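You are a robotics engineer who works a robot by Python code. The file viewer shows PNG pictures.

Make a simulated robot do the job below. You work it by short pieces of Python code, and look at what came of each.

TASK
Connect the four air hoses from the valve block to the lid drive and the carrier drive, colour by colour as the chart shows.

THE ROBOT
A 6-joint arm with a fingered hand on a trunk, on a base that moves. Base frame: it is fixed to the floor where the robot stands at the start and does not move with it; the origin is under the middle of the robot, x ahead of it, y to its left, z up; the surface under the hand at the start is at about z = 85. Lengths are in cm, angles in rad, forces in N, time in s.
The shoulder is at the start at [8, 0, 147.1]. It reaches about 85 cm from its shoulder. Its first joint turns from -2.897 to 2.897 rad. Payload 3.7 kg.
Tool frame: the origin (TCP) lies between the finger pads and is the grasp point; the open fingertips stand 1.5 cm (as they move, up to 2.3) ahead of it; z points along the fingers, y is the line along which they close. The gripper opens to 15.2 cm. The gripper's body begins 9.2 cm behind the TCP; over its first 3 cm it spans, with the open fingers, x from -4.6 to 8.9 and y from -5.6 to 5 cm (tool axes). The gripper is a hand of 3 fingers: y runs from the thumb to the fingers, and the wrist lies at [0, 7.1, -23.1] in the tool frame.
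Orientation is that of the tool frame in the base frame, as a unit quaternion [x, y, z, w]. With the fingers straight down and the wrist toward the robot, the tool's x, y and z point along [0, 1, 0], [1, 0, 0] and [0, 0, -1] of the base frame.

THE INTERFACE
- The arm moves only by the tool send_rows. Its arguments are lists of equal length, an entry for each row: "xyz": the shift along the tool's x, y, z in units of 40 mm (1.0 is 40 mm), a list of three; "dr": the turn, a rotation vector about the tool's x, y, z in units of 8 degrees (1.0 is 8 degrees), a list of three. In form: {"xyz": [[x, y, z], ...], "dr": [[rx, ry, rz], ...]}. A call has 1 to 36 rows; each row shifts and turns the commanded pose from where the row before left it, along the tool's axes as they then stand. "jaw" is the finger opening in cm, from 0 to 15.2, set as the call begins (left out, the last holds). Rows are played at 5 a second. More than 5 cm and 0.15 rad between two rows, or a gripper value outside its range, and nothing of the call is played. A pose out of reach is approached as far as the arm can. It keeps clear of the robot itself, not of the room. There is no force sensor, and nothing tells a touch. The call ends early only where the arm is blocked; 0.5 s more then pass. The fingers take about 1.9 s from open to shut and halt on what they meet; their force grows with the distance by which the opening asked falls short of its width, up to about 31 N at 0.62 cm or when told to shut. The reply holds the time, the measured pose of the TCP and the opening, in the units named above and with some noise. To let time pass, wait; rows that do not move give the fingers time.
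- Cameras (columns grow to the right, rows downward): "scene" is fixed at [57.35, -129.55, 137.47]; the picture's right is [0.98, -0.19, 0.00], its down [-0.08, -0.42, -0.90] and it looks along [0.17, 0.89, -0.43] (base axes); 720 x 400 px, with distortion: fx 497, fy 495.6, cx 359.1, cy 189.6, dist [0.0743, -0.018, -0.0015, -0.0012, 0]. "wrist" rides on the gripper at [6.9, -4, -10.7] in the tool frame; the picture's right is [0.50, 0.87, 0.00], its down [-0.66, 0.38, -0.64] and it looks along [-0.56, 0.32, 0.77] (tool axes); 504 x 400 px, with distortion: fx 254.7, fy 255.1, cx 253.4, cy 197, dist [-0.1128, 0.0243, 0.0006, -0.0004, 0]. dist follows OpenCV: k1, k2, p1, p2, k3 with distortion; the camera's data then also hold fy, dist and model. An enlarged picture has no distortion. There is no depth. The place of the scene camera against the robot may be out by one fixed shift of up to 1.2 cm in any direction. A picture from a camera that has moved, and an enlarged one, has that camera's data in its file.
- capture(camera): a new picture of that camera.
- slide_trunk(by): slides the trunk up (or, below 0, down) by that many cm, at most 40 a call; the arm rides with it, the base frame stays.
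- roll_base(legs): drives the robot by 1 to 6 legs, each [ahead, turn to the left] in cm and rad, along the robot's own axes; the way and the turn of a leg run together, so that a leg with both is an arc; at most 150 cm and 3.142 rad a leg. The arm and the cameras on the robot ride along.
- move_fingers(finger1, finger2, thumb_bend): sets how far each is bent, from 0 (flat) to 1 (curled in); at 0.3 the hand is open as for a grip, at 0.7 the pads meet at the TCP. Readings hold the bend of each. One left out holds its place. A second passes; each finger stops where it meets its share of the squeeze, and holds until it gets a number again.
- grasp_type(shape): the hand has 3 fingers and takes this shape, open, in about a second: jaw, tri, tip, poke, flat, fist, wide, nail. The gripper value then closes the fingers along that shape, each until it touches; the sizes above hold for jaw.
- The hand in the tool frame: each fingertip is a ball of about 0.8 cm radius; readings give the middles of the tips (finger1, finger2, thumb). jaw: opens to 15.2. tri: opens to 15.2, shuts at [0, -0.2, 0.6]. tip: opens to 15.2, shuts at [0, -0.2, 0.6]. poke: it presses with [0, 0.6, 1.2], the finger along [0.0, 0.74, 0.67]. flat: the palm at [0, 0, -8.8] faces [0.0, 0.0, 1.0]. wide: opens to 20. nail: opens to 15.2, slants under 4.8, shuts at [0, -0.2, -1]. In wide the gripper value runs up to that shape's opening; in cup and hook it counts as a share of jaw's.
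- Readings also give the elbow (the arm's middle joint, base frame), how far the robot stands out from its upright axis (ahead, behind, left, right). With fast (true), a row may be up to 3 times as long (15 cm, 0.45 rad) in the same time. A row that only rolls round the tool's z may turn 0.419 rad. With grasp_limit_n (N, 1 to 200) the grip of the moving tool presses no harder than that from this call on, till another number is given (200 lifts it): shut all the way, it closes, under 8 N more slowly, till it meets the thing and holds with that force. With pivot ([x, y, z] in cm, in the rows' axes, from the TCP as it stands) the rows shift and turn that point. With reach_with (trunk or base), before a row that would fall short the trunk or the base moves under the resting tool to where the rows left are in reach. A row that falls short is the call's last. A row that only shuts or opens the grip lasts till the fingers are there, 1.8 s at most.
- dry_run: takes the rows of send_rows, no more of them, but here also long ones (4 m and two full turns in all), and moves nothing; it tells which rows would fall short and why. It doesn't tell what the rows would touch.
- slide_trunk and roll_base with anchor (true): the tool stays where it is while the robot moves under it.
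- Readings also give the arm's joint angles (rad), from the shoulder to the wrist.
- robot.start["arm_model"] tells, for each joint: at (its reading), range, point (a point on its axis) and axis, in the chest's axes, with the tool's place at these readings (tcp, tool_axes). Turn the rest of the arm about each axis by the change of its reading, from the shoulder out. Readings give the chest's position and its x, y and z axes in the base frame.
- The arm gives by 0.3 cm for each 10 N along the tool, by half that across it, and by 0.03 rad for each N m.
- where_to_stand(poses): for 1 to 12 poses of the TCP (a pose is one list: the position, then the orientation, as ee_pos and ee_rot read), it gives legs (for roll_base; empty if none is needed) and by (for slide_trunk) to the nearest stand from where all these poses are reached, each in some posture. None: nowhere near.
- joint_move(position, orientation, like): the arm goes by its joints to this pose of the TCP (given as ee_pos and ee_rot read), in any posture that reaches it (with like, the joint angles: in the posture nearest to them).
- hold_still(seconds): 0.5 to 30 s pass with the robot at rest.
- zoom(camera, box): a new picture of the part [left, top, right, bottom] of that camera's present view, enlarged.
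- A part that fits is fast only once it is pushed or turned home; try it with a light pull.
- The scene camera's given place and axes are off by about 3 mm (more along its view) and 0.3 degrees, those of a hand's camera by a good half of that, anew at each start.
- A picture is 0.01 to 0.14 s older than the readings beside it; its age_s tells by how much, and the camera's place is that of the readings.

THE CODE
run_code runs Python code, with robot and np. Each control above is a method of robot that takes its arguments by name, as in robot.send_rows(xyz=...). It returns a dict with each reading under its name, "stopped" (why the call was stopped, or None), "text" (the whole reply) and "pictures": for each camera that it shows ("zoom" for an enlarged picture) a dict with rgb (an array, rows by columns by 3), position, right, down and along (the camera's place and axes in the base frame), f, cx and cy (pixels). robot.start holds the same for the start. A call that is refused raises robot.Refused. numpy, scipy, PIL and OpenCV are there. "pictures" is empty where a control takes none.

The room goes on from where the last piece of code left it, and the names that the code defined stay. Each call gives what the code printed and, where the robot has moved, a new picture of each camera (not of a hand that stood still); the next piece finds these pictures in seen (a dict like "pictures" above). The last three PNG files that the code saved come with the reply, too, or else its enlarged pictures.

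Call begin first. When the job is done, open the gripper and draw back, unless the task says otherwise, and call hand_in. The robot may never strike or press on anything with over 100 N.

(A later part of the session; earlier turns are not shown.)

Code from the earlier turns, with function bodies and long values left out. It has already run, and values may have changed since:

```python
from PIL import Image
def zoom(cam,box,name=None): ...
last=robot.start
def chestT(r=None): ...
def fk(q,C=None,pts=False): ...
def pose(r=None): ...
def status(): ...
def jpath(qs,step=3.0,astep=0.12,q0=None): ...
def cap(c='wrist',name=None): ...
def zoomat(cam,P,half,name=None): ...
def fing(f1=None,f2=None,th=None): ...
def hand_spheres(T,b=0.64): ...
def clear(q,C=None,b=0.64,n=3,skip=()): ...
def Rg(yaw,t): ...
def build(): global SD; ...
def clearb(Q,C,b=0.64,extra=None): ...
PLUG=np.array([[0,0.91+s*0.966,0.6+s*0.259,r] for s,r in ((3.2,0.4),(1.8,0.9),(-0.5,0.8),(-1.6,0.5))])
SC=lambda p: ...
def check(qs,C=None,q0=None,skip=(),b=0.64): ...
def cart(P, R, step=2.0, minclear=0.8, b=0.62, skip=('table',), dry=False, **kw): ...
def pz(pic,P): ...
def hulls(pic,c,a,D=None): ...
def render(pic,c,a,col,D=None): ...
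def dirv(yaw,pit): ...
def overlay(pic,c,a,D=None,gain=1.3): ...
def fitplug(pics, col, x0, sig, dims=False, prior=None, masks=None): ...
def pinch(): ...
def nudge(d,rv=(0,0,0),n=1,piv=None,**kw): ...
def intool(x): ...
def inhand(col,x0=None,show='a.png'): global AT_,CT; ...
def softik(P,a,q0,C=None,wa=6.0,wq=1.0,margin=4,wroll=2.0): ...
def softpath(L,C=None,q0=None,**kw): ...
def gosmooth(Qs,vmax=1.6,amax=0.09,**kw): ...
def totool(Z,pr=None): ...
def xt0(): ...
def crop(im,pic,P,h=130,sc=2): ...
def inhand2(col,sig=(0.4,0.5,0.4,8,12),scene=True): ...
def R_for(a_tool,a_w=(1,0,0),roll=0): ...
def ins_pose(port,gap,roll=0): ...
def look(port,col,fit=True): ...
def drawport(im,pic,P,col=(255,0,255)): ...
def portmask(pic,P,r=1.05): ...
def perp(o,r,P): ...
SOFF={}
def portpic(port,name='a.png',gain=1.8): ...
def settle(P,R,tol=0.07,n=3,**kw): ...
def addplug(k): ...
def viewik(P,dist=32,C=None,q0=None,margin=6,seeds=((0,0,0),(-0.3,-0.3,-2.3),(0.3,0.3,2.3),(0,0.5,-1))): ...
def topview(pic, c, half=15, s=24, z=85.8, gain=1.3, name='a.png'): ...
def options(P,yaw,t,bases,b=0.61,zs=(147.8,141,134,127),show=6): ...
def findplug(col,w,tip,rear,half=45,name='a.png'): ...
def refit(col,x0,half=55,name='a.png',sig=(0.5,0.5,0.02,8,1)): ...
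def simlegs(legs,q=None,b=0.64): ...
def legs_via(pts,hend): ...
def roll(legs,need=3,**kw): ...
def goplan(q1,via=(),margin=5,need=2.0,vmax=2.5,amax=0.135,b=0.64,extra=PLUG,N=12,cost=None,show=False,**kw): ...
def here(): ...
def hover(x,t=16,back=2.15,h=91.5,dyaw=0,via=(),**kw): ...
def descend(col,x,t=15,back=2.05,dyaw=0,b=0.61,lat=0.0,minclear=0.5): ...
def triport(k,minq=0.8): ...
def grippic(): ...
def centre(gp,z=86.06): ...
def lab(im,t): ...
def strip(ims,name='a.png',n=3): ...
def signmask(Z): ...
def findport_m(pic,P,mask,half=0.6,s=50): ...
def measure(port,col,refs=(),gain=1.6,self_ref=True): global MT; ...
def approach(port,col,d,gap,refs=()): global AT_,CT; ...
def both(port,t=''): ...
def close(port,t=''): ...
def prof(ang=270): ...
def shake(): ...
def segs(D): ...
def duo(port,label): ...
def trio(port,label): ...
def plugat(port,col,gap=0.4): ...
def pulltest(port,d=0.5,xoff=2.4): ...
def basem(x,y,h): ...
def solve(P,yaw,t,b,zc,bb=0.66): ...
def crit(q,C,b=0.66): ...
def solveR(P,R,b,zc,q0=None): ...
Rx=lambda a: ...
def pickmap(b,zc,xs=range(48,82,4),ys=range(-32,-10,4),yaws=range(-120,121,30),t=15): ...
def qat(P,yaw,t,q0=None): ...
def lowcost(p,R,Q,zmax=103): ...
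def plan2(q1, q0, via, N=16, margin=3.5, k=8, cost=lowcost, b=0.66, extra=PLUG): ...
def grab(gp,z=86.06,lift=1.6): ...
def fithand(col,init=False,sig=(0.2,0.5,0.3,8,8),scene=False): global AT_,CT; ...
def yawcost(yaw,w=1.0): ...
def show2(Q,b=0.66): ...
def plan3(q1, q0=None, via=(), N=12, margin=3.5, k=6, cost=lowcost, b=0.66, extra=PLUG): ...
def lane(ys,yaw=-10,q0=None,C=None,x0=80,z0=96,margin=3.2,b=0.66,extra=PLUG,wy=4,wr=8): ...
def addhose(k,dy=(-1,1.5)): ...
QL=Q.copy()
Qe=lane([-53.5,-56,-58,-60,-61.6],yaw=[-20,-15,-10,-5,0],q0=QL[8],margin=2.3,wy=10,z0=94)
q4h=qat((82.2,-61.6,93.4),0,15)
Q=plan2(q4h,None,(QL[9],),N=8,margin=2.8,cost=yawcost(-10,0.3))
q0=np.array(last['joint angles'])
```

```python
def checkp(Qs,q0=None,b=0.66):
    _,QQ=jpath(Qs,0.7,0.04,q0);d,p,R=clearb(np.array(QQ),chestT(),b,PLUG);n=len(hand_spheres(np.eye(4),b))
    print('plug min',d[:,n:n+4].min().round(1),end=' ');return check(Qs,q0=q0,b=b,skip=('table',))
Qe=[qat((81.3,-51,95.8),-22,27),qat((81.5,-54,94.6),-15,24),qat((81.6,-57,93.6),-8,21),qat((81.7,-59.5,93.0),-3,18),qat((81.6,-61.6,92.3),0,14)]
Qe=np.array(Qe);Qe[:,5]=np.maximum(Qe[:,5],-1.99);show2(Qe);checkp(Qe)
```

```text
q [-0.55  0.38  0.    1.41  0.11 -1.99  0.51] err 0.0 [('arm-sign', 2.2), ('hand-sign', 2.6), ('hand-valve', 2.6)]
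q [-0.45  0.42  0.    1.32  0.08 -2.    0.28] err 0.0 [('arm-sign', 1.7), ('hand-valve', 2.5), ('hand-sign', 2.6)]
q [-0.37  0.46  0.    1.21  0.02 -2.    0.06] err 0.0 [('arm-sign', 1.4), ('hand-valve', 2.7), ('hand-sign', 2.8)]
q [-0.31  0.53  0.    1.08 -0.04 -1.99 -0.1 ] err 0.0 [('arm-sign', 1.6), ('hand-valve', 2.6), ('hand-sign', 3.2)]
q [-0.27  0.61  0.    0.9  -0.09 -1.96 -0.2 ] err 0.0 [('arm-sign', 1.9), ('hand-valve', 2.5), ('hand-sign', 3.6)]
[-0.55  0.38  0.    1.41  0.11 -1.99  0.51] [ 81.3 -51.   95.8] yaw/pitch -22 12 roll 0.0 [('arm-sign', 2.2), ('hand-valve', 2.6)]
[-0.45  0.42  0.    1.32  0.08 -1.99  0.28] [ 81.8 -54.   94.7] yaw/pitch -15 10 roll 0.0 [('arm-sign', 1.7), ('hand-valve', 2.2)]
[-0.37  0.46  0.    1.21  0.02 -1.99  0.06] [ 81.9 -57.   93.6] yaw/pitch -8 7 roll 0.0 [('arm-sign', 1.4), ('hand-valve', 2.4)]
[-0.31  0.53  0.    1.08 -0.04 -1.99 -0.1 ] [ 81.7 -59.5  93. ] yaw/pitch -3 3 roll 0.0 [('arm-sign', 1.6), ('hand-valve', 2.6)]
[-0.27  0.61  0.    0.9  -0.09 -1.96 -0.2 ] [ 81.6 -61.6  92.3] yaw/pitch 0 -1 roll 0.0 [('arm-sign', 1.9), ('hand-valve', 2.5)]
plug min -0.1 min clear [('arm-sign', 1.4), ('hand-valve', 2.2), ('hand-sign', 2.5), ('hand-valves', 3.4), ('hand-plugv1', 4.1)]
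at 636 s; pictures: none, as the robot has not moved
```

```python
PLUG[0]=(0,3.45,1.6,0.35);PLUG[1]=(0,1.9,1.25,0.85)
Qe=np.array([qat((81.3,-51,95.8),-22,27),qat((81.3,-54,94.5),-15,24),qat((81.4,-57,93.4),-8,21),qat((81.45,-59.5,92.8),-3,18),qat((81.5,-61.6,92.0),0,14)])
Qe[:,5]=np.maximum(Qe[:,5],-1.997);checkp(Qe)
gosmooth(Qe,vmax=0.8,amax=0.05)
xh=fithand('green',scene=True)
```

```text
q [-0.55  0.38  0.    1.41  0.11 -1.99  0.51] err 0.0 [('arm-sign', 2.2), ('hand-sign', 2.6), ('hand-valve', 2.6)]
q [-0.45  0.41  0.    1.33  0.08 -2.    0.28] err 0.0 [('arm-sign', 1.7), ('hand-sign', 2.4), ('hand-valve', 2.7)]
q [-0.37  0.46  0.    1.21  0.02 -2.    0.06] err 0.0 [('arm-sign', 1.3), ('hand-sign', 2.6), ('hand-valve', 2.9)]
q [-0.31  0.52  0.    1.09 -0.04 -1.99 -0.1 ] err 0.0 [('arm-sign', 1.4), ('hand-valve', 2.8), ('hand-sign', 3.0)]
q [-0.27  0.61  0.    0.89 -0.08 -1.95 -0.19] err 0.0 [('arm-sign', 1.7), ('hand-valve', 2.6), ('hand-sign', 3.4)]
plug min 0.8 min clear [('arm-sign', 1.3), ('hand-sign', 2.5), ('hand-valve', 2.5), ('hand-valves', 3.7), ('hand-plugv1', 4.1)]
25 rows
p [ 80.17 -61.69  92.35] z [ 0.24 -0.01 -0.97] x [ 0.01  1.   -0.  ] open 3.81 q [-0.27  0.61  0.    0.9  -0.09 -1.95 -0.19] base [27.01, -49.41, -0.45] chest z 147.69
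in hand [ 0.11  2.03  1.21 89.3  12.55] 756
tips [[1.25, 0.7, 0.73], [-1.34, 0.64, 0.72]]
at 641 s; pictures: scene, wrist, a.png
```

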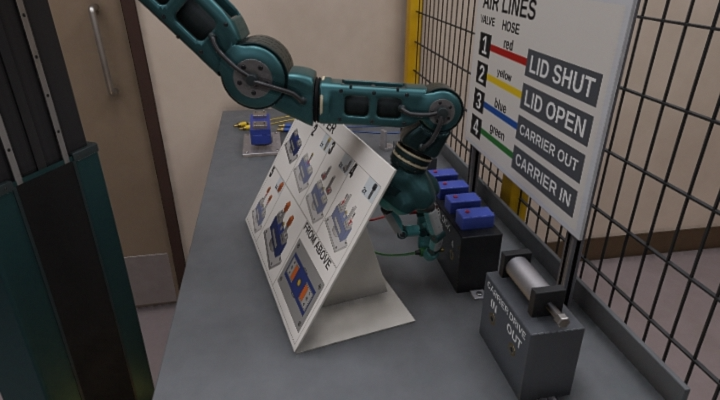

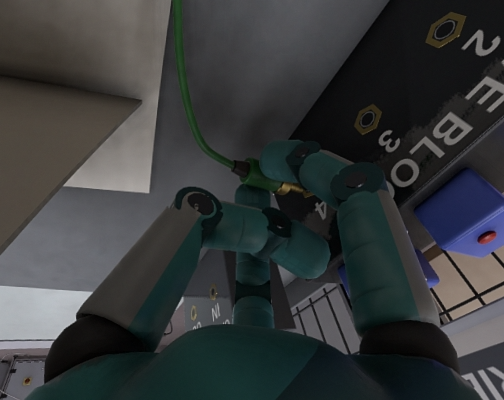

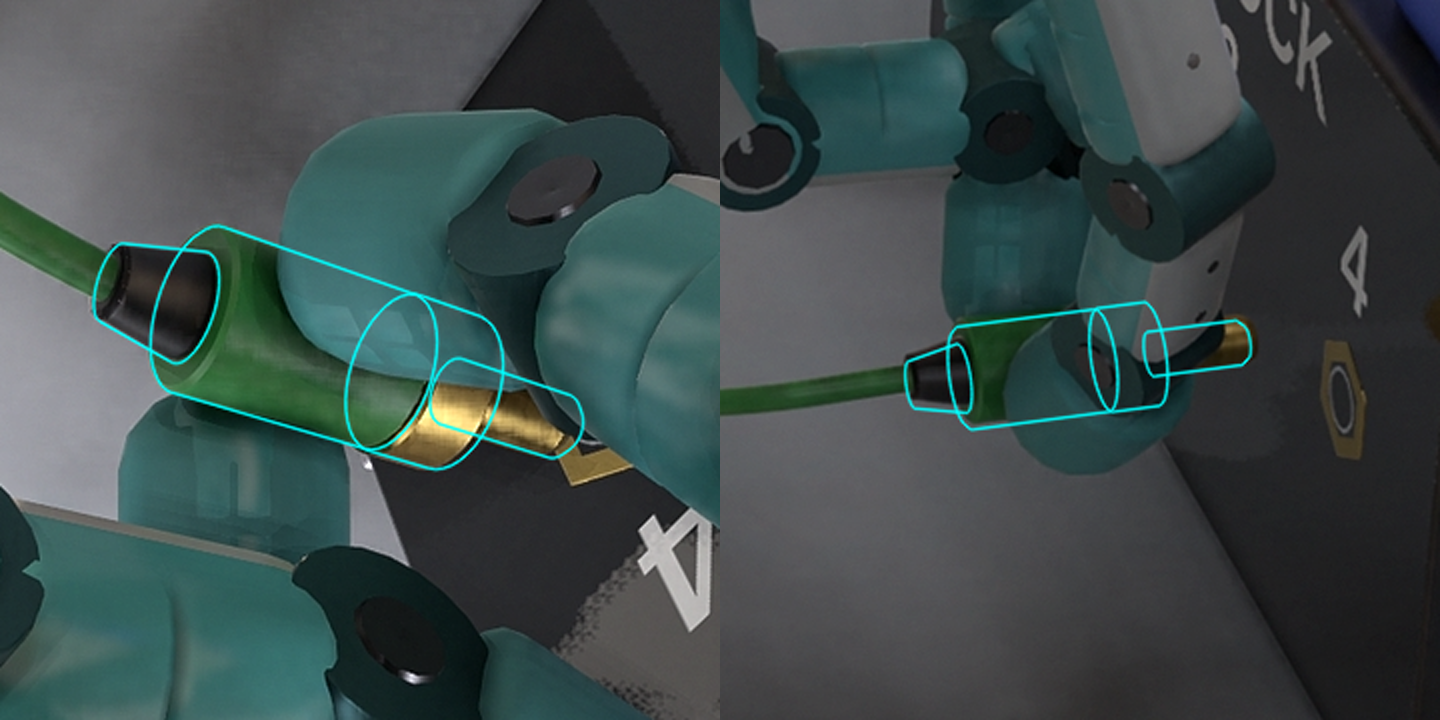

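```python
CT=np.array([0.12,2.25,1.3]);AT_=dirv(89.5,12.7)
d,xf=measure('v4','green',refs=('v3',));print(SOFF)
```

```text
port in scene [ 0.    0.17 -0.23] 0.88 0.64
  ref v3 [ 0.   -0.41 -0.39] 0.95 0.58
  self [ 0.   -0.48 -0.36] visible 0.17 q 0.95
cam off [0.15 0.26 0.11] | yaw,pitch [0.66 1.47] 
TIP - PORT [-1.4   0.2   1.05] collar - port [-2.78  0.18  1.02] | in tool [0.03 2.04 1.32] [0.02 0.98 0.22] pinch [ 81.2  -61.7   91.99] j4 0.897
{'v1': array([-0.08,  0.01, -0.03]), 'ls': array([-0.13,  0.  , -0.08]), 'v4': array([-0.08, -0.03, -0.09])}
at 641 s; pictures: a.png
```

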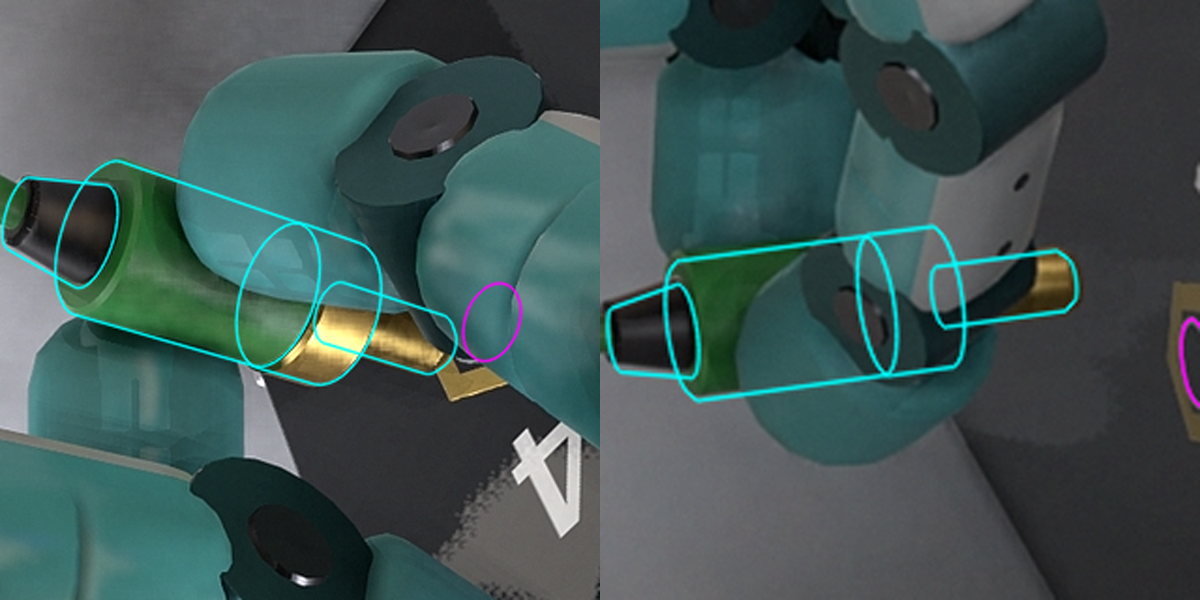

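```python
d,xf=approach('v4','green',d,0.7,refs=('v3',));print(clear(np.array(last['joint angles']),None,0.66,3))
```

```text
ref v3 [ 0.   -0.35 -0.23] 0.94 0.49
  self [ 0.   -0.38 -0.24] visible 0.35 q 0.97
cam off [0.12 0.27 0.08] | yaw,pitch [0.16 1.06] 
TIP - PORT [-0.73  0.02  0.04] collar - port [-2.11  0.02  0.02] | in tool [0.06 1.96 1.28] [0.01 0.97 0.22] pinch [ 81.99 -61.9   91.01] j4 0.768
[('arm-sign', 1.6), ('hand-valve', 2.0), ('hand-valves', 3.4)]
at 642 s; pictures: scene, wrist, a.png
```

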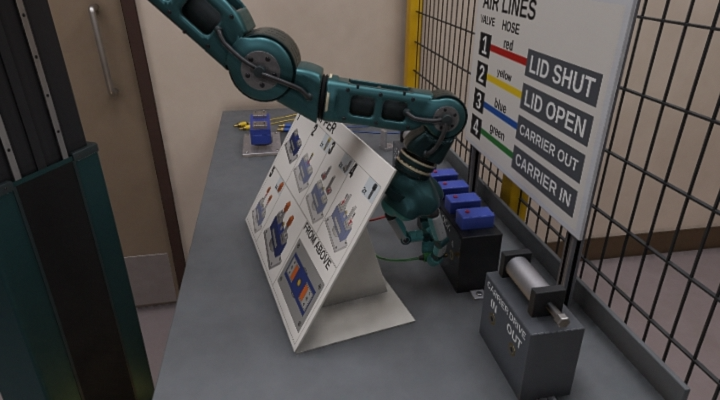

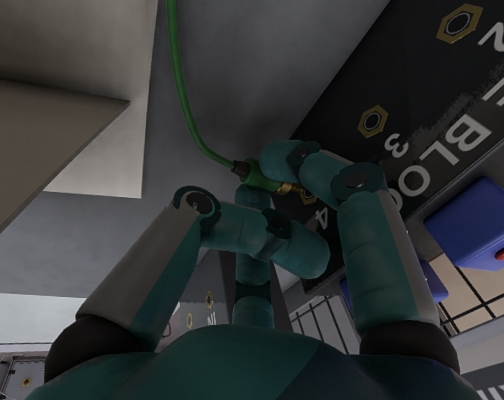

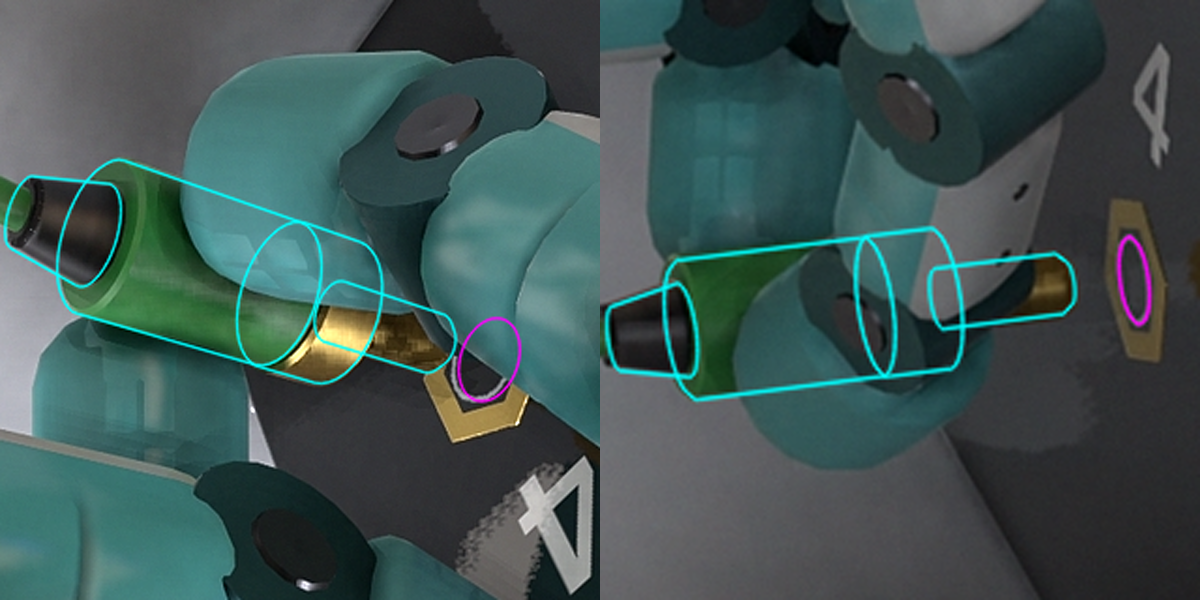

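```python
d,xf=approach('v4','green',d,0.15,refs=('v3',))
```

```text
ref v3 [ 0.   -0.39 -0.23] 0.93 0.45
  self [ 0.   -0.38 -0.22] visible 0.37 q 0.97
cam off [0.11 0.28 0.07] | yaw,pitch [-1.   -0.73] 
TIP - PORT [-0.1  -0.08 -0.11] collar - port [-1.49 -0.05 -0.1 ] | in tool [0.08 2.   1.34] [-0.01  0.97  0.25] pinch [ 82.57 -62.    90.95] j4 0.691
at 643 s; pictures: scene, wrist, a.png
```

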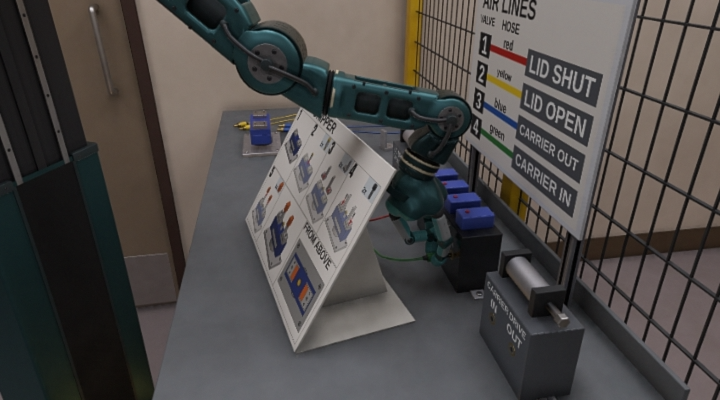

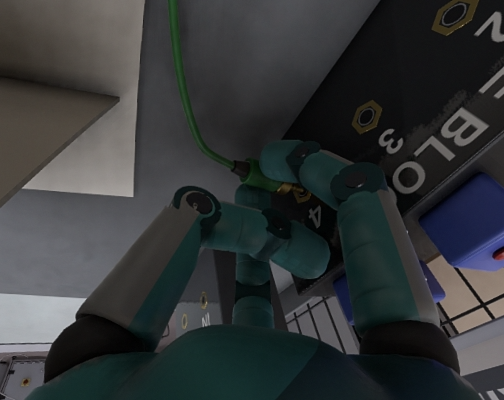

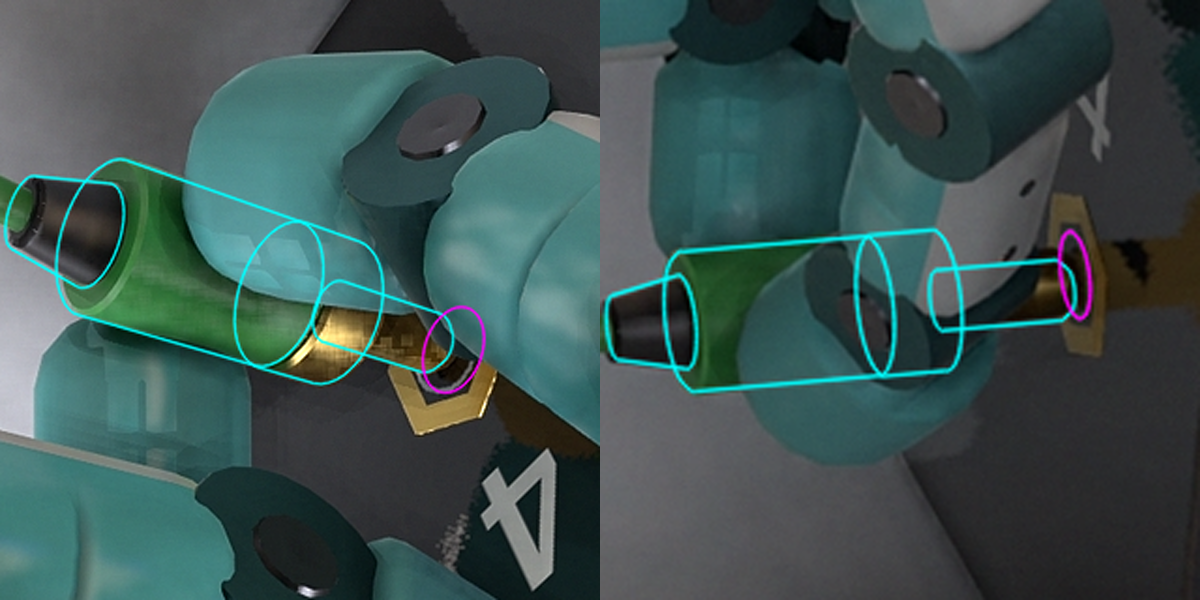

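```python
ims=[]
nudge((0.05,0.07,0.07),n=1);print(pinch())
nudge((0.45,0,0),n=2);print(pinch(),last['fingertips'][:2],last['chest position']);ims.append(trio('v4','+0.5'))
nudge((0.5,0,0),n=2);print(pinch(),last['fingertips'][:2],last['chest position']);ims.append(trio('v4','+1.0'))
strip(ims,n=1);print(clear(np.array(last['joint angles']),None,0.66,3))
```

```text
[ 82.58 -61.92  91.14]
[ 82.93 -61.98  91.05] [[1.25, 0.7, 0.73], [-1.34, 0.64, 0.72]] [27.03, -49.42, 147.69]
[ 83.27 -61.88  90.98] [[1.25, 0.7, 0.73], [-1.16, 0.67, 0.68]] [26.86, -49.5, 147.64]
[('hand-valve', 0.7), ('hand-valves', 2.1), ('arm-sign', 3.1)]
at 646 s; pictures: scene, wrist, a.png
```

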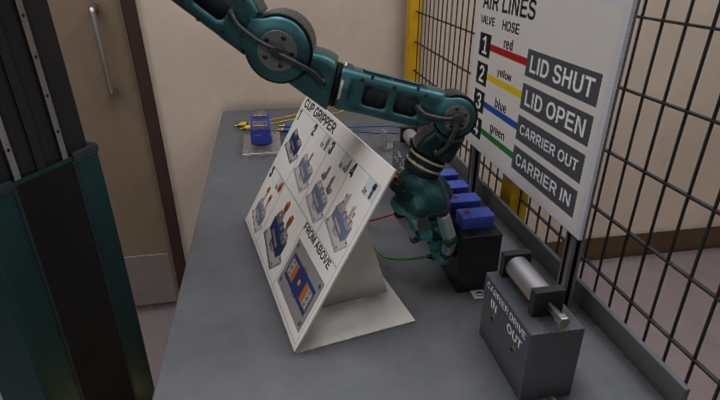

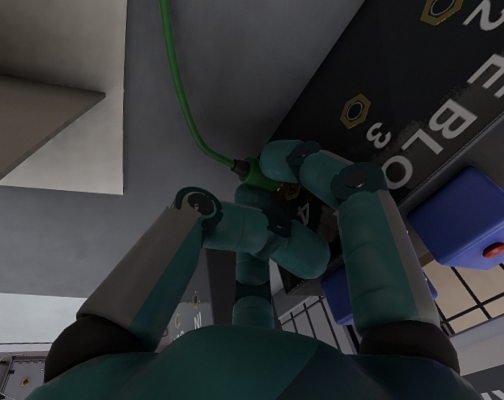

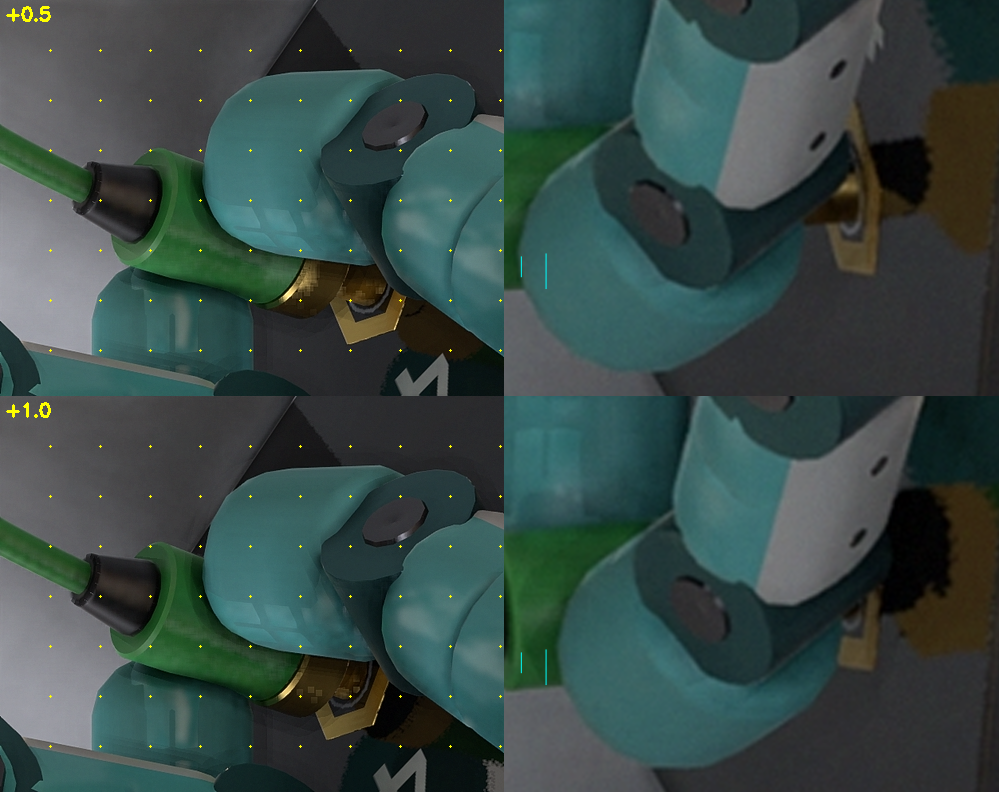

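```python
ims=[]
nudge((0.3,0,-0.04),n=2);print(pinch(),last['fingertips'][:2],last['chest position']);ims.append(trio('v4','+1.3'))
nudge((-0.45,0,0),n=2);print(pinch(),last['fingertips'][:2],last['chest position']);ims.append(trio('v4','unload'))
strip(ims,n=1)
```

```text
[ 83.5  -61.88  90.9 ] [[1.25, 0.7, 0.73], [-1.16, 0.67, 0.68]] [26.78, -49.48, 147.67]
[ 83.52 -61.96  91.05] [[1.25, 0.7, 0.73], [-1.25, 0.75, 0.75]] [26.88, -49.49, 147.66]
at 647 s; pictures: scene, wrist, a.png
```

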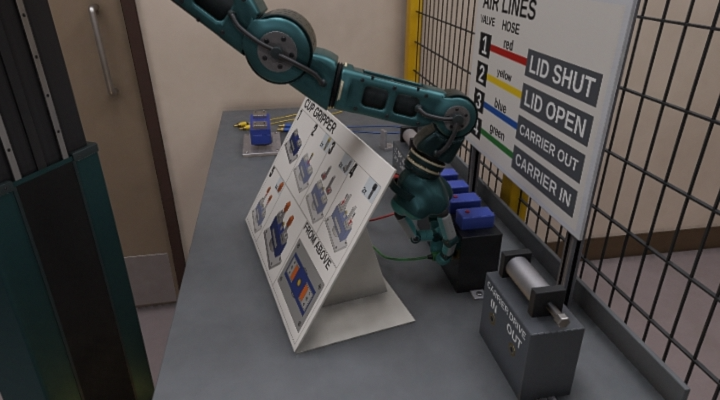

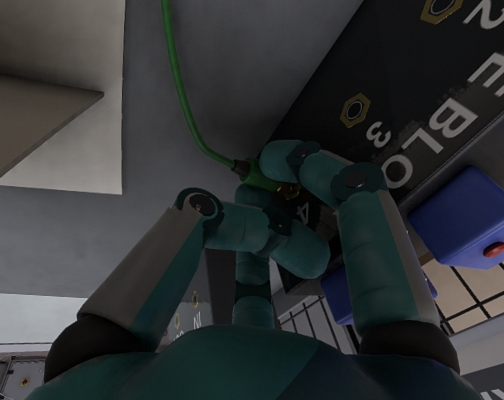

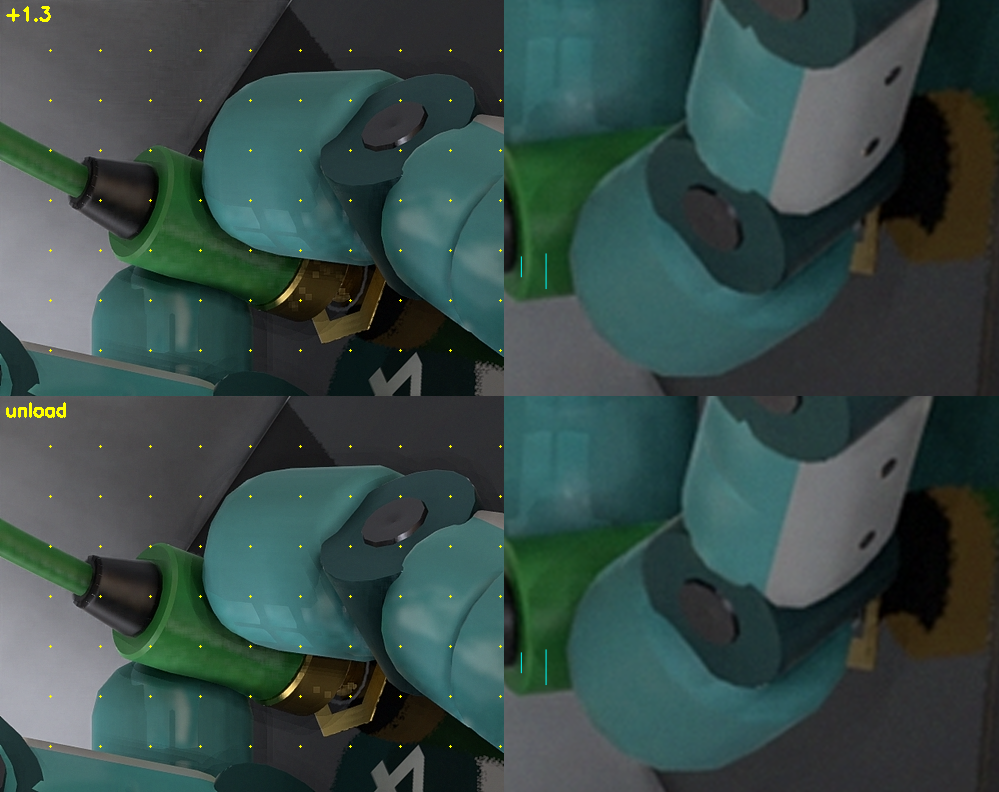

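```python
def axis_here():
    p,R=pose();return p+R@CT
CT=np.array([0.1,2.3,1.33]);AX=axis_here();print('collar in robot frame',AX)
def behind(port,AX,t=13,dz=-0.18):
    sk=('table','plug'+port,'hose'+port);fing(0.645,0.645,None)
    nudge((-0.7,0,0),n=2);fing(0.625,0.625,None);P=(AX[0]-3.7,AX[1],AX[2]+dz)
    cart(P,Rg(0,t),step=0.6,b=0.63,skip=sk,minclear=0.4);settle(P,Rg(0,t),0.1,3);return trio(port,'behind')
ims=[behind('v4',AX,12)]
fing(0.71,0.71,None);ims.append(trio('v4','0.71'));print(pinch(),last['chest position']);strip(ims,n=1)
```

```text
collar in robot frame [ 85.04 -61.87  90.67]
[0.64, 0.64, 1.0] [[1.69, 1.06, 0.69], [-1.76, 1.02, 0.6], [0.05, 3.02, -3.93]] 3.82
[0.62, 0.62, 1.0] [[2.05, 1.19, 0.7], [-2.01, 1.23, 0.66], [0.05, 3.02, -3.93]] 3.87
Traceback (most recent call last):
  File "code41", line 8, in cart
    q,e=ik(ps,Rs,q);emax=max(emax,e);c=clear(q,None,b,1,skip)[0]
        ~~^^^^^^^^^
  File "code3", line 28, in ik
    s=least_squares(res,np.clip(np.array(q0)[IDX],lo+1e-3,hi-1e-3),bounds=(lo,hi),max_nfev=60)
  File "code3", line 25, in res
    T=fk(full(x),C)
  File "code3", line 16, in fk
    R=Rot.from_rotvec(AX[i]/np.linalg.norm(AX[i])*(q[i]-AT[i])).as_matrix()
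      ~~~~~~~~~~~~~~~^^^^^^^^^^^^^^^^^^^^^^^^^^^^^^^^^^^^^^^^^^
ValueError: Expected `rot_vec` to have shape (3,) or (N, 3), got ()
at 650 s; pictures: scene, wrist
```

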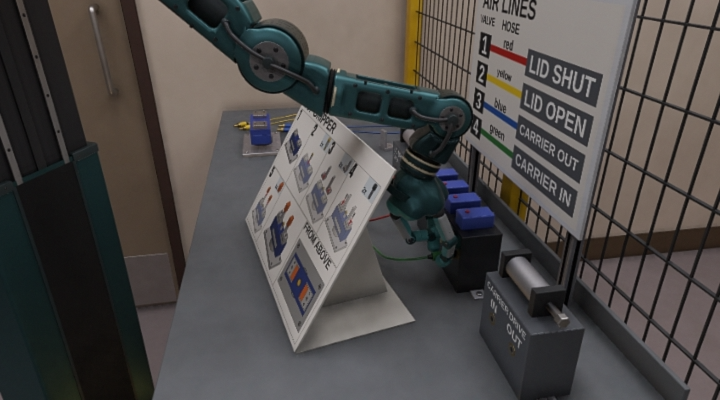

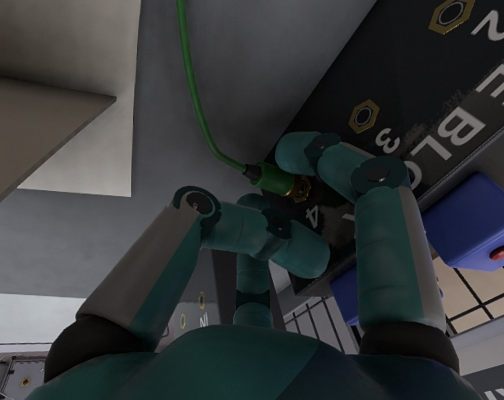

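```python
COL=AX.copy()
am=robot.start['arm_model']; print(am if len(str(am))<2500 else str(am)[:2500])
```

```text
{'at': [0.46234, 1.34233, 0.0, 0.04433, -0.32236, -2.0101, -0.5058], 'range': [[-2.86234, 2.86234], [-1.15192, 2.16421], [0.0, 0.0], [0.03491, 2.56563], [-2.86234, 2.86234], [-2.00713, 0.95993], [-3.00197, 3.00197]], 'point': [[7.99, 0.02, 9.83], [7.99, 0.01, 0.01], [16.92, -4.43, -2.31], [38.46, -15.17, -4.31], [45.25, -18.55, -9.29], [60.91, -26.36, -12.54], [56.41, -26.36, -17.91]], 'axis': [[0.0, -0.0001, -1.0], [-0.446, -0.895, 0.0001], [0.0, 0.0, 0.0], [-0.446, -0.895, 0.0001], [0.8799, -0.4385, -0.183], [-0.3711, -0.8748, 0.3115], [-0.6427, -0.0001, -0.7661]], 'slides': [False, False, False, False, False, False, False], 'tcp': [53.84, -26.36, -35.6], 'tool_axes': [[-0.0001, 1.0, -0.0001], [1.0, 0.0001, 0.0002], [0.0002, -0.0001, -1.0]]}
at 650 s; pictures: none, as the robot has not moved
```

```python
AX=np.array(am['axis'],float);print(fk(np.array(last['joint angles']))[:3,3],pose()[0])
def behind(port,col_,t=13,dz=-0.22,first=True):
    sk=('table','plug'+port,'hose'+port)
    if first:fing(0.645,0.645,None);nudge((-0.7,0,0),n=2);fing(0.625,0.625,None)
    P=(col_[0]-3.7,col_[1],col_[2]+dz)
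    cart(P,Rg(0,t),step=0.6,b=0.63,skip=sk,minclear=0.4);settle(P,Rg(0,t),0.1,3);return trio(port,'behind')
ims=[behind('v4',COL,12,first=False)]
fing(0.71,0.71,None);ims.append(trio('v4','0.71'));print(pinch(),last['chest position']);strip(ims,n=1)
```

```text
[ 81.65 -61.89  91.23] [ 81.78 -61.94  91.24]
cart: worst ('arm-sign', 1.6) ikerr 0.0 q [-0.27  0.68  0.    0.7  -0.09 -1.86 -0.19]
  pinch [ 81.3  -61.83  90.58] ang err [-0.06  0.26 -0.17]
  settled [ 81.31 -61.86  90.36]
[0.7, 0.69, 1.0] [[0.68, 0.43, 0.49], [-0.84, 0.49, 0.6], [0.02, 2.83, -4.09]] 3.84
[ 81.47 -61.84  90.27] [27.02, -49.5, 147.75]
at 654 s; pictures: scene, wrist, a.png
```

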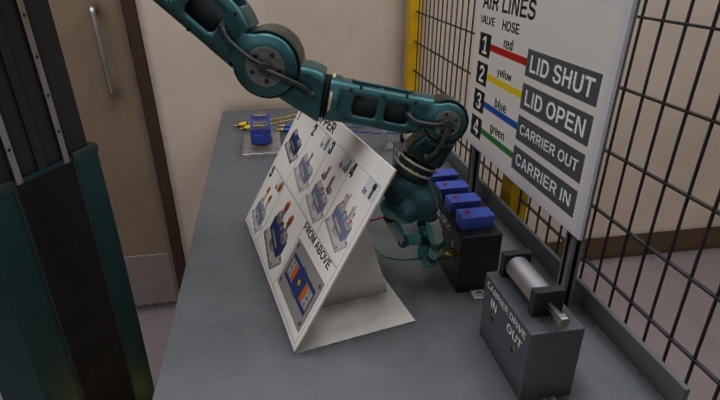

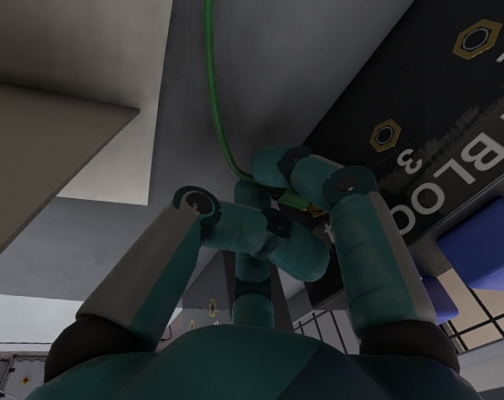

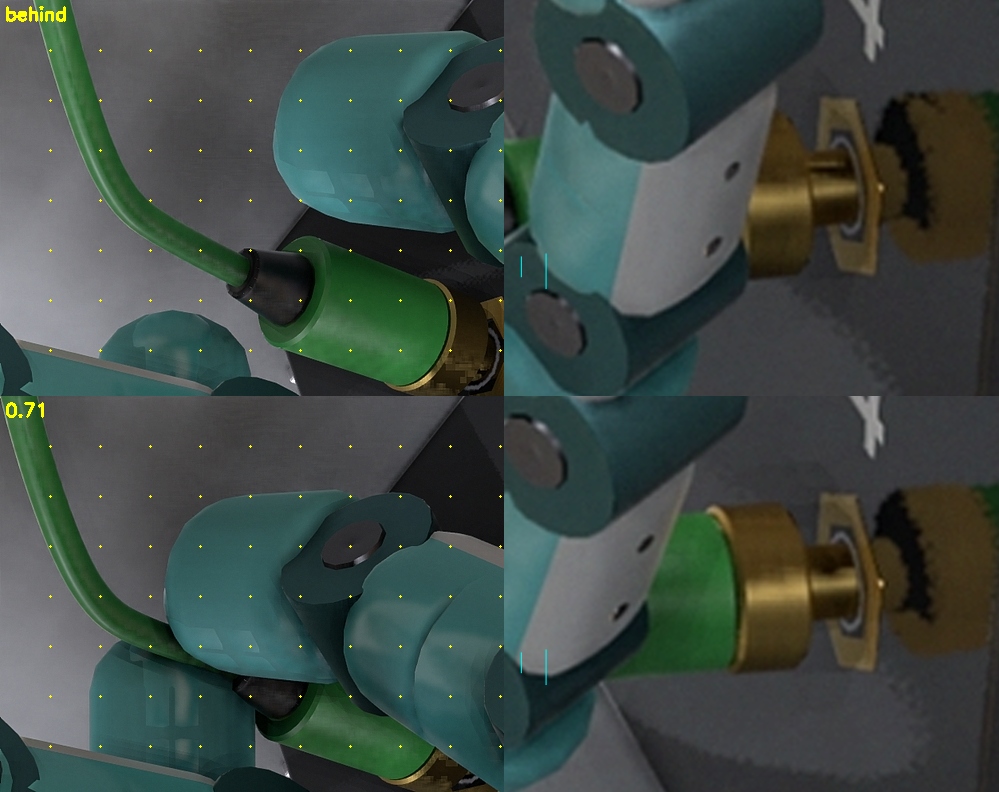

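```python
def push(port,steps,ims=None):
    ims=[] if ims is None else ims
    for s in steps:
        nudge((s,0,0.03),n=2);print('push',s,pinch(),last['fingertips'][:2],last['chest position'],'j4',last['joint angles'][3]);ims.append(trio(port,'+%.2f'%s))
    strip(ims[-3:],n=1);return ims
push('v4',(0.8,0.45,0.4));
```

```text
push 0.8 [ 81.63 -61.88  90.25] [[0.81, 0.38, 0.63], [-0.89, 0.53, 0.66]] [26.7, -49.34, 147.72] j4 0.607
push 0.45 [ 81.72 -61.97  90.35] [[0.73, 0.44, 0.62], [-0.86, 0.61, 0.77]] [26.63, -49.49, 147.71] j4 0.546
push 0.4 [ 82.15 -61.91  90.25] [[0.68, 0.39, 0.41], [-0.88, 0.41, 0.47]] [26.66, -49.51, 147.71] j4 0.456
at 657 s; pictures: scene, wrist, a.png
```

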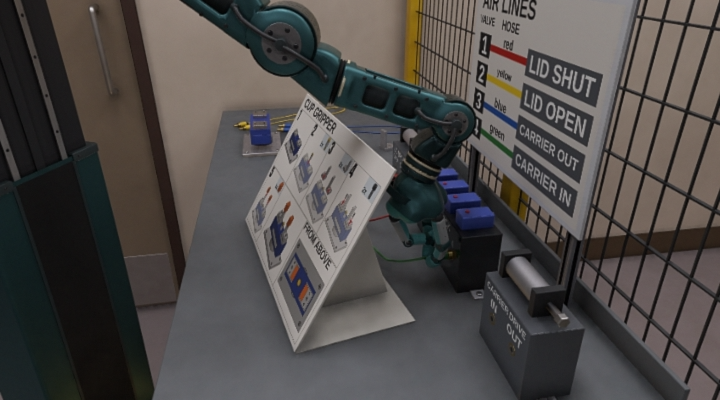

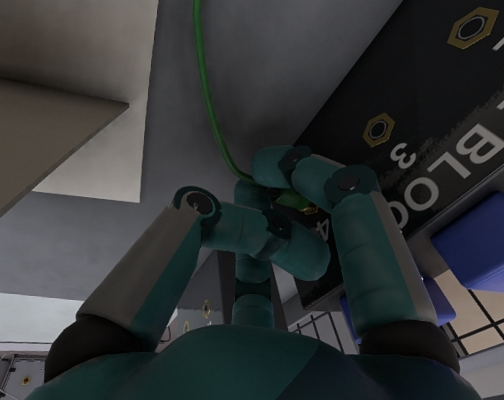

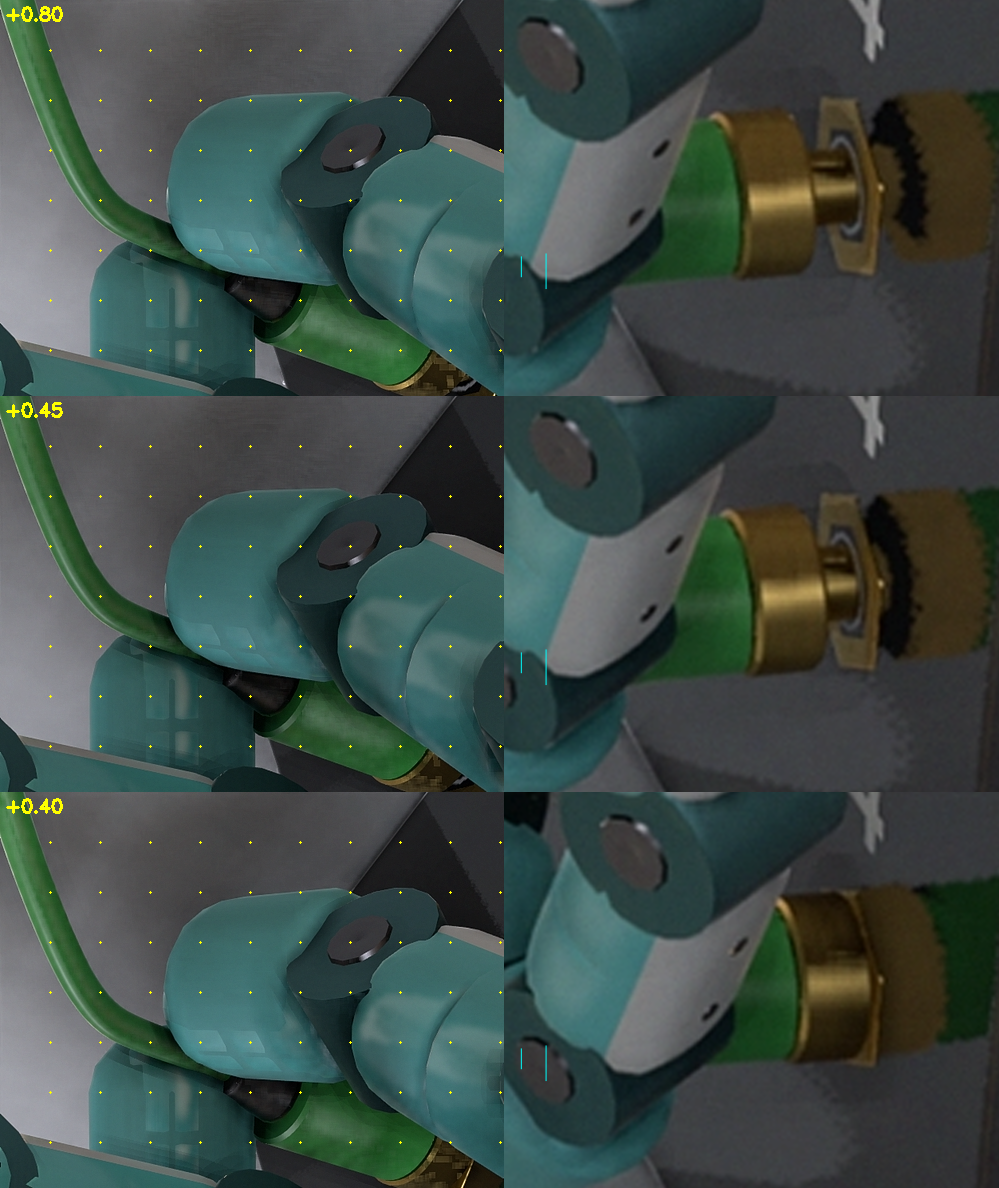

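```python
def pulltest(port,col_,d=0.5,t=13):
    sk=('table','plug'+port,'hose'+port)
    fing(0.635,0.635,None);cart((col_[0]+0.45-2.35,col_[1],col_[2]+0.1),Rg(0,t),step=0.6,b=0.635,skip=sk,minclear=0.3)
    nudge((0,0,0),grasp_limit_n=7);fing(0.68,0.68,None);c0=np.array(last['chest position']);p0=pinch()
    nudge((-d,0,0),n=3);print('pull: pinch moved',pinch()-p0,'chest',np.array(last['chest position'])-c0);im=trio(port,'pull')
    fing(0.635,0.635,None);nudge((-0.8,0,0.3),n=2,grasp_limit_n=200);return im
nudge((-1.0,0,0.1),n=3);print(pinch(),last['chest position'])
im=pulltest('v4',COL);Image.fromarray(im).save('a.png');addplug('v4');addhose('v4',(-1,3));build();status()
```

```text
[ 81.89 -61.82  90.63] [26.92, -49.48, 147.67]
[0.63, 0.63, 1.0] [[1.94, 1.08, 0.6], [-1.89, 1.14, 0.71], [0.04, 3.02, -4.01]] 3.86
cart: worst ('hand-valve', 0.9) ikerr 0.0 q [-0.28  0.77  0.    0.53 -0.08 -1.77 -0.17]
  pinch [ 83.29 -61.98  90.69] ang err [-0.09  0.07  0.07]
[0.65, 0.65, 1.0] [[1.41, 0.74, 0.7], [-1.55, 0.87, 0.71], [0.04, 3.02, -4.01]] 3.9
pull: pinch moved [-0.37 -0.01  0.06] chest [0.07 0.02 0.  ]
[0.63, 0.62, 1.0] [[1.81, 1.06, 0.71], [-1.97, 1.11, 0.84], [-0.03, 2.98, -3.87]] 3.85
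p [ 80.85 -61.88  91.36] z [ 0.23  0.   -0.97] x [0. 1. 0.] open 3.77 q [-0.27  0.68  0.    0.73 -0.08 -1.87 -0.19] base [27.01, -49.41, -0.45] chest z 147.75
at 666 s; pictures: scene, wrist, a.png
```

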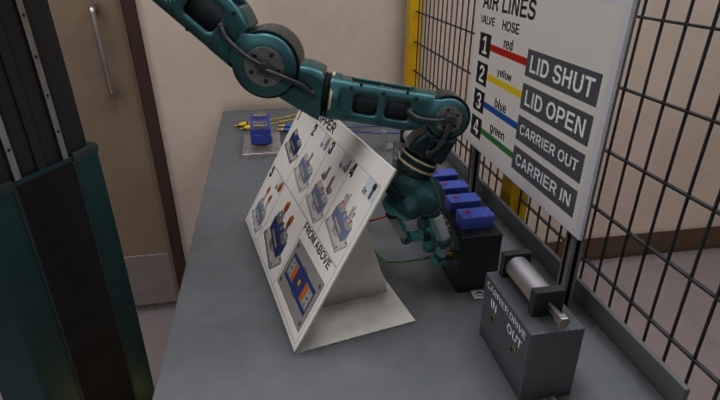

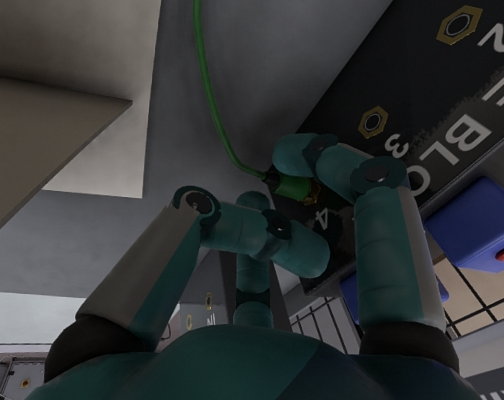

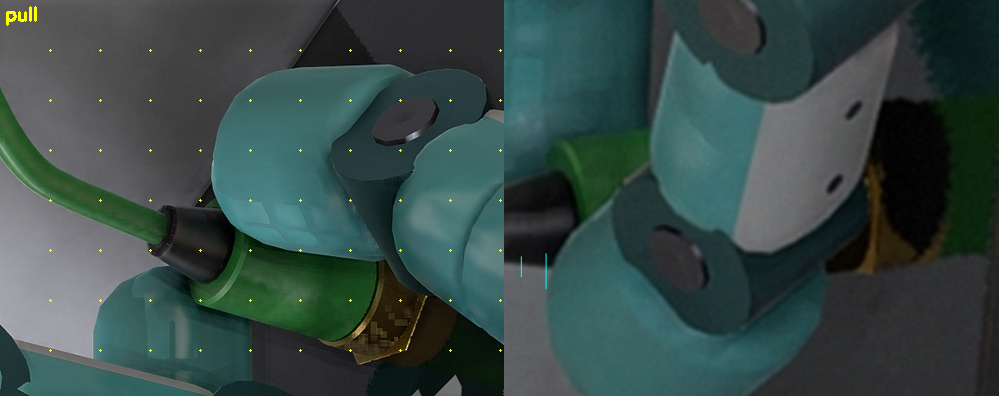

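```python
cart((82.0,-61.8,93.0),Rg(0,15),step=0.7,b=0.635,skip=('table','plugv4','hosev4'))
fing(0.66,0.66,None)
Zc=zoomat('wrist',(85.4,-81,90.6),40,'b.png')
back=np.vstack([Qe[:4][::-1],QL[:8][::-1]]);check(back,b=0.66,skip=('table','hosev4','plugv4'))
gosmooth(back,vmax=1.3,amax=0.08)
w=cap('wrist');topview(w,(72,-30),16,22,z=85.5)
```

```text
cart: worst ('arm-sign', 2.0) ikerr 0.0 q [-0.27  0.61  0.    0.92 -0.08 -1.96 -0.2 ]
  pinch [ 82.1  -61.8   93.09] ang err [ 0.32 -0.21  0.04]
[0.66, 0.66, 1.0] [[1.39, 0.81, 0.62], [-1.44, 0.81, 0.59], [-0.03, 2.98, -3.87]] 3.7
min clear [('arm-sign', 1.4), ('hand-sign', 2.3), ('hand-valve', 2.4), ('hand-plugv1', 2.7), ('hand-hosev1', 2.8)]
38 rows
p [ 77.54 -25.21  96.69] z [ 0.4   0.09 -0.91] x [-0.2   0.98  0.01] open 3.69 q [-1.04  0.61  0.    1.06  0.12 -1.92  0.41] base [27.01, -49.41, -0.45] chest z 147.75
at 677 s; pictures: scene, wrist, b.png, a.png
```

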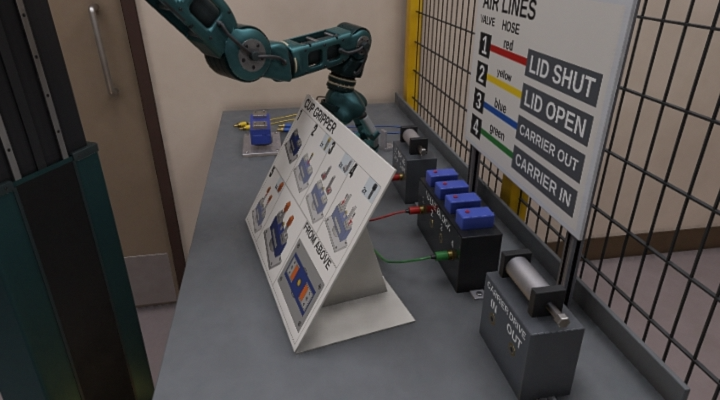

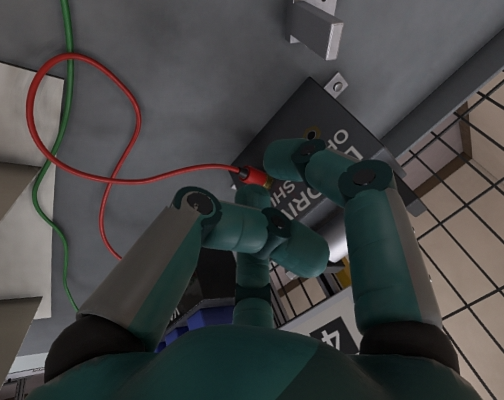

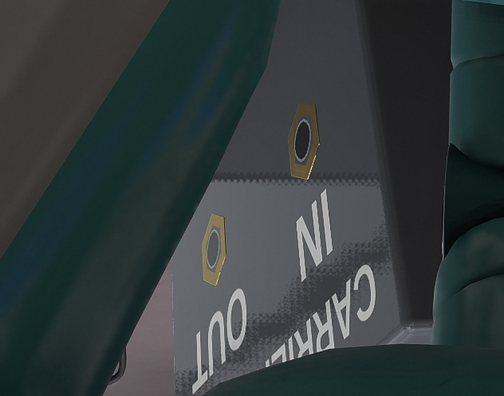

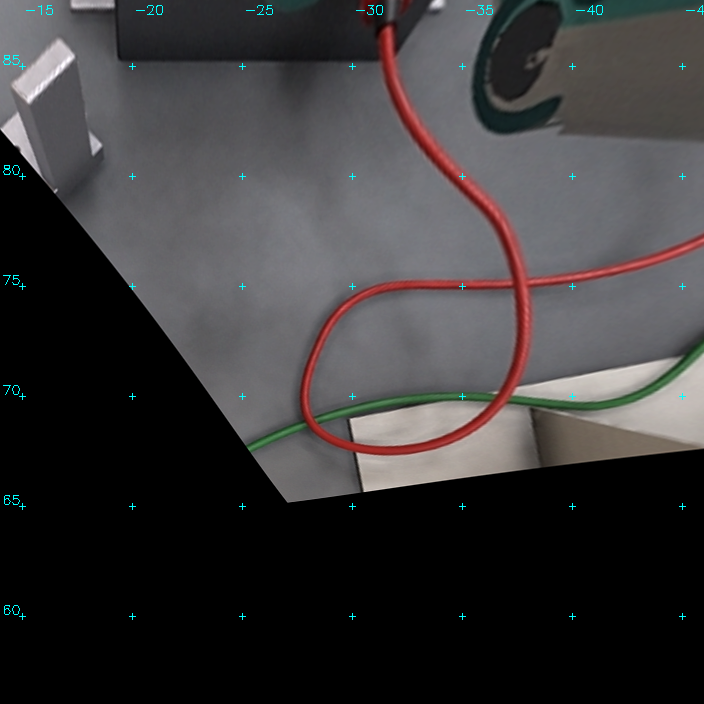

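```python
W1=w
qv=viewik((66,-22,86),26,seeds=((0,0,0),(0.3,0.3,2.3),(-0.3,-0.3,-2.3),(0,0.5,1)))
Q=plan2(qv,None,(),N=10,margin=4,cost=None,extra=None);show2(Q[::2]);check(Q[1:],b=0.66,skip=('table',))
```

```text
0.7 [-1.59  0.45  0.    1.33 -0.87 -1.54 -2.18] cam [ 66. -22. 112.] [('hand-lever', 5.9), ('hand-sign', 6.0)]
0.7 [-1.42  0.1   0.    1.88 -0.05 -1.19  2.79] cam [ 66. -19. 112.] [('hand-sign', 5.9), ('arm-sign', 8.9)]
0.7 [-1.42  0.1   0.    1.88 -0.05 -1.19  2.79] cam [ 66. -19. 112.] [('hand-sign', 5.9), ('arm-sign', 8.9)]
[-1.04  0.61  0.    1.06  0.12 -1.92  0.41] [ 78.7 -25.   96.5] yaw/pitch 11 9 roll 0.01 [('arm-sign', 4.0), ('hand-sign', 5.0)]
[-1.13  0.58  0.    1.12 -0.09 -1.84 -0.07] [ 78.4 -19.3  97.9] yaw/pitch 43 17 roll -0.08 [('arm-sign', 4.4), ('hand-lid', 5.5)]
[-1.21  0.56  0.    1.17 -0.29 -1.76 -0.55] [ 75.8 -15.2  98.8] yaw/pitch 77 15 roll -0.23 [('hand-wbox', 4.5), ('arm-sign', 5.6)]
[-1.3   0.54  0.    1.23 -0.49 -1.68 -1.03] [ 72.3 -13.7  99. ] yaw/pitch 108 3 roll -0.33 [('hand-wbox', 4.0), ('hand-lever', 4.7)]
[-1.4   0.51  0.    1.27 -0.68 -1.59 -1.52] [ 68.8 -14.7  98.7] yaw/pitch 138 -13 roll -0.23 [('hand-sign', 4.0), ('hand-lever', 4.0)]
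[-1.52  0.47  0.    1.31 -0.81 -1.55 -1.97] [ 64.5 -17.1  98.4] yaw/pitch 169 -23 roll 0.07 [('hand-lever', 4.3), ('hand-sign', 4.5)]
min clear [('hand-sign', 3.9), ('hand-lever', 3.9), ('hand-wbox', 4.0), ('arm-sign', 4.1), ('hand-lid', 5.2)]
at 677 s; pictures: none, as the robot has not moved
```

```python
gosmooth(Q[1:],vmax=2.0,amax=0.13)
W2=cap('wrist');topview(W2,(68,-25),18,20,z=85.5)
```

```text
31 rows
p [ 63.44 -18.3   99.4 ] z [ 0.16 -0.25 -0.95] x [-0.02 -0.97  0.25] open 3.68 q [-1.59  0.45  0.    1.32 -0.87 -1.54 -2.18] base [27.01, -49.41, -0.45] chest z 147.75
at 683 s; pictures: scene, wrist, a.png
```

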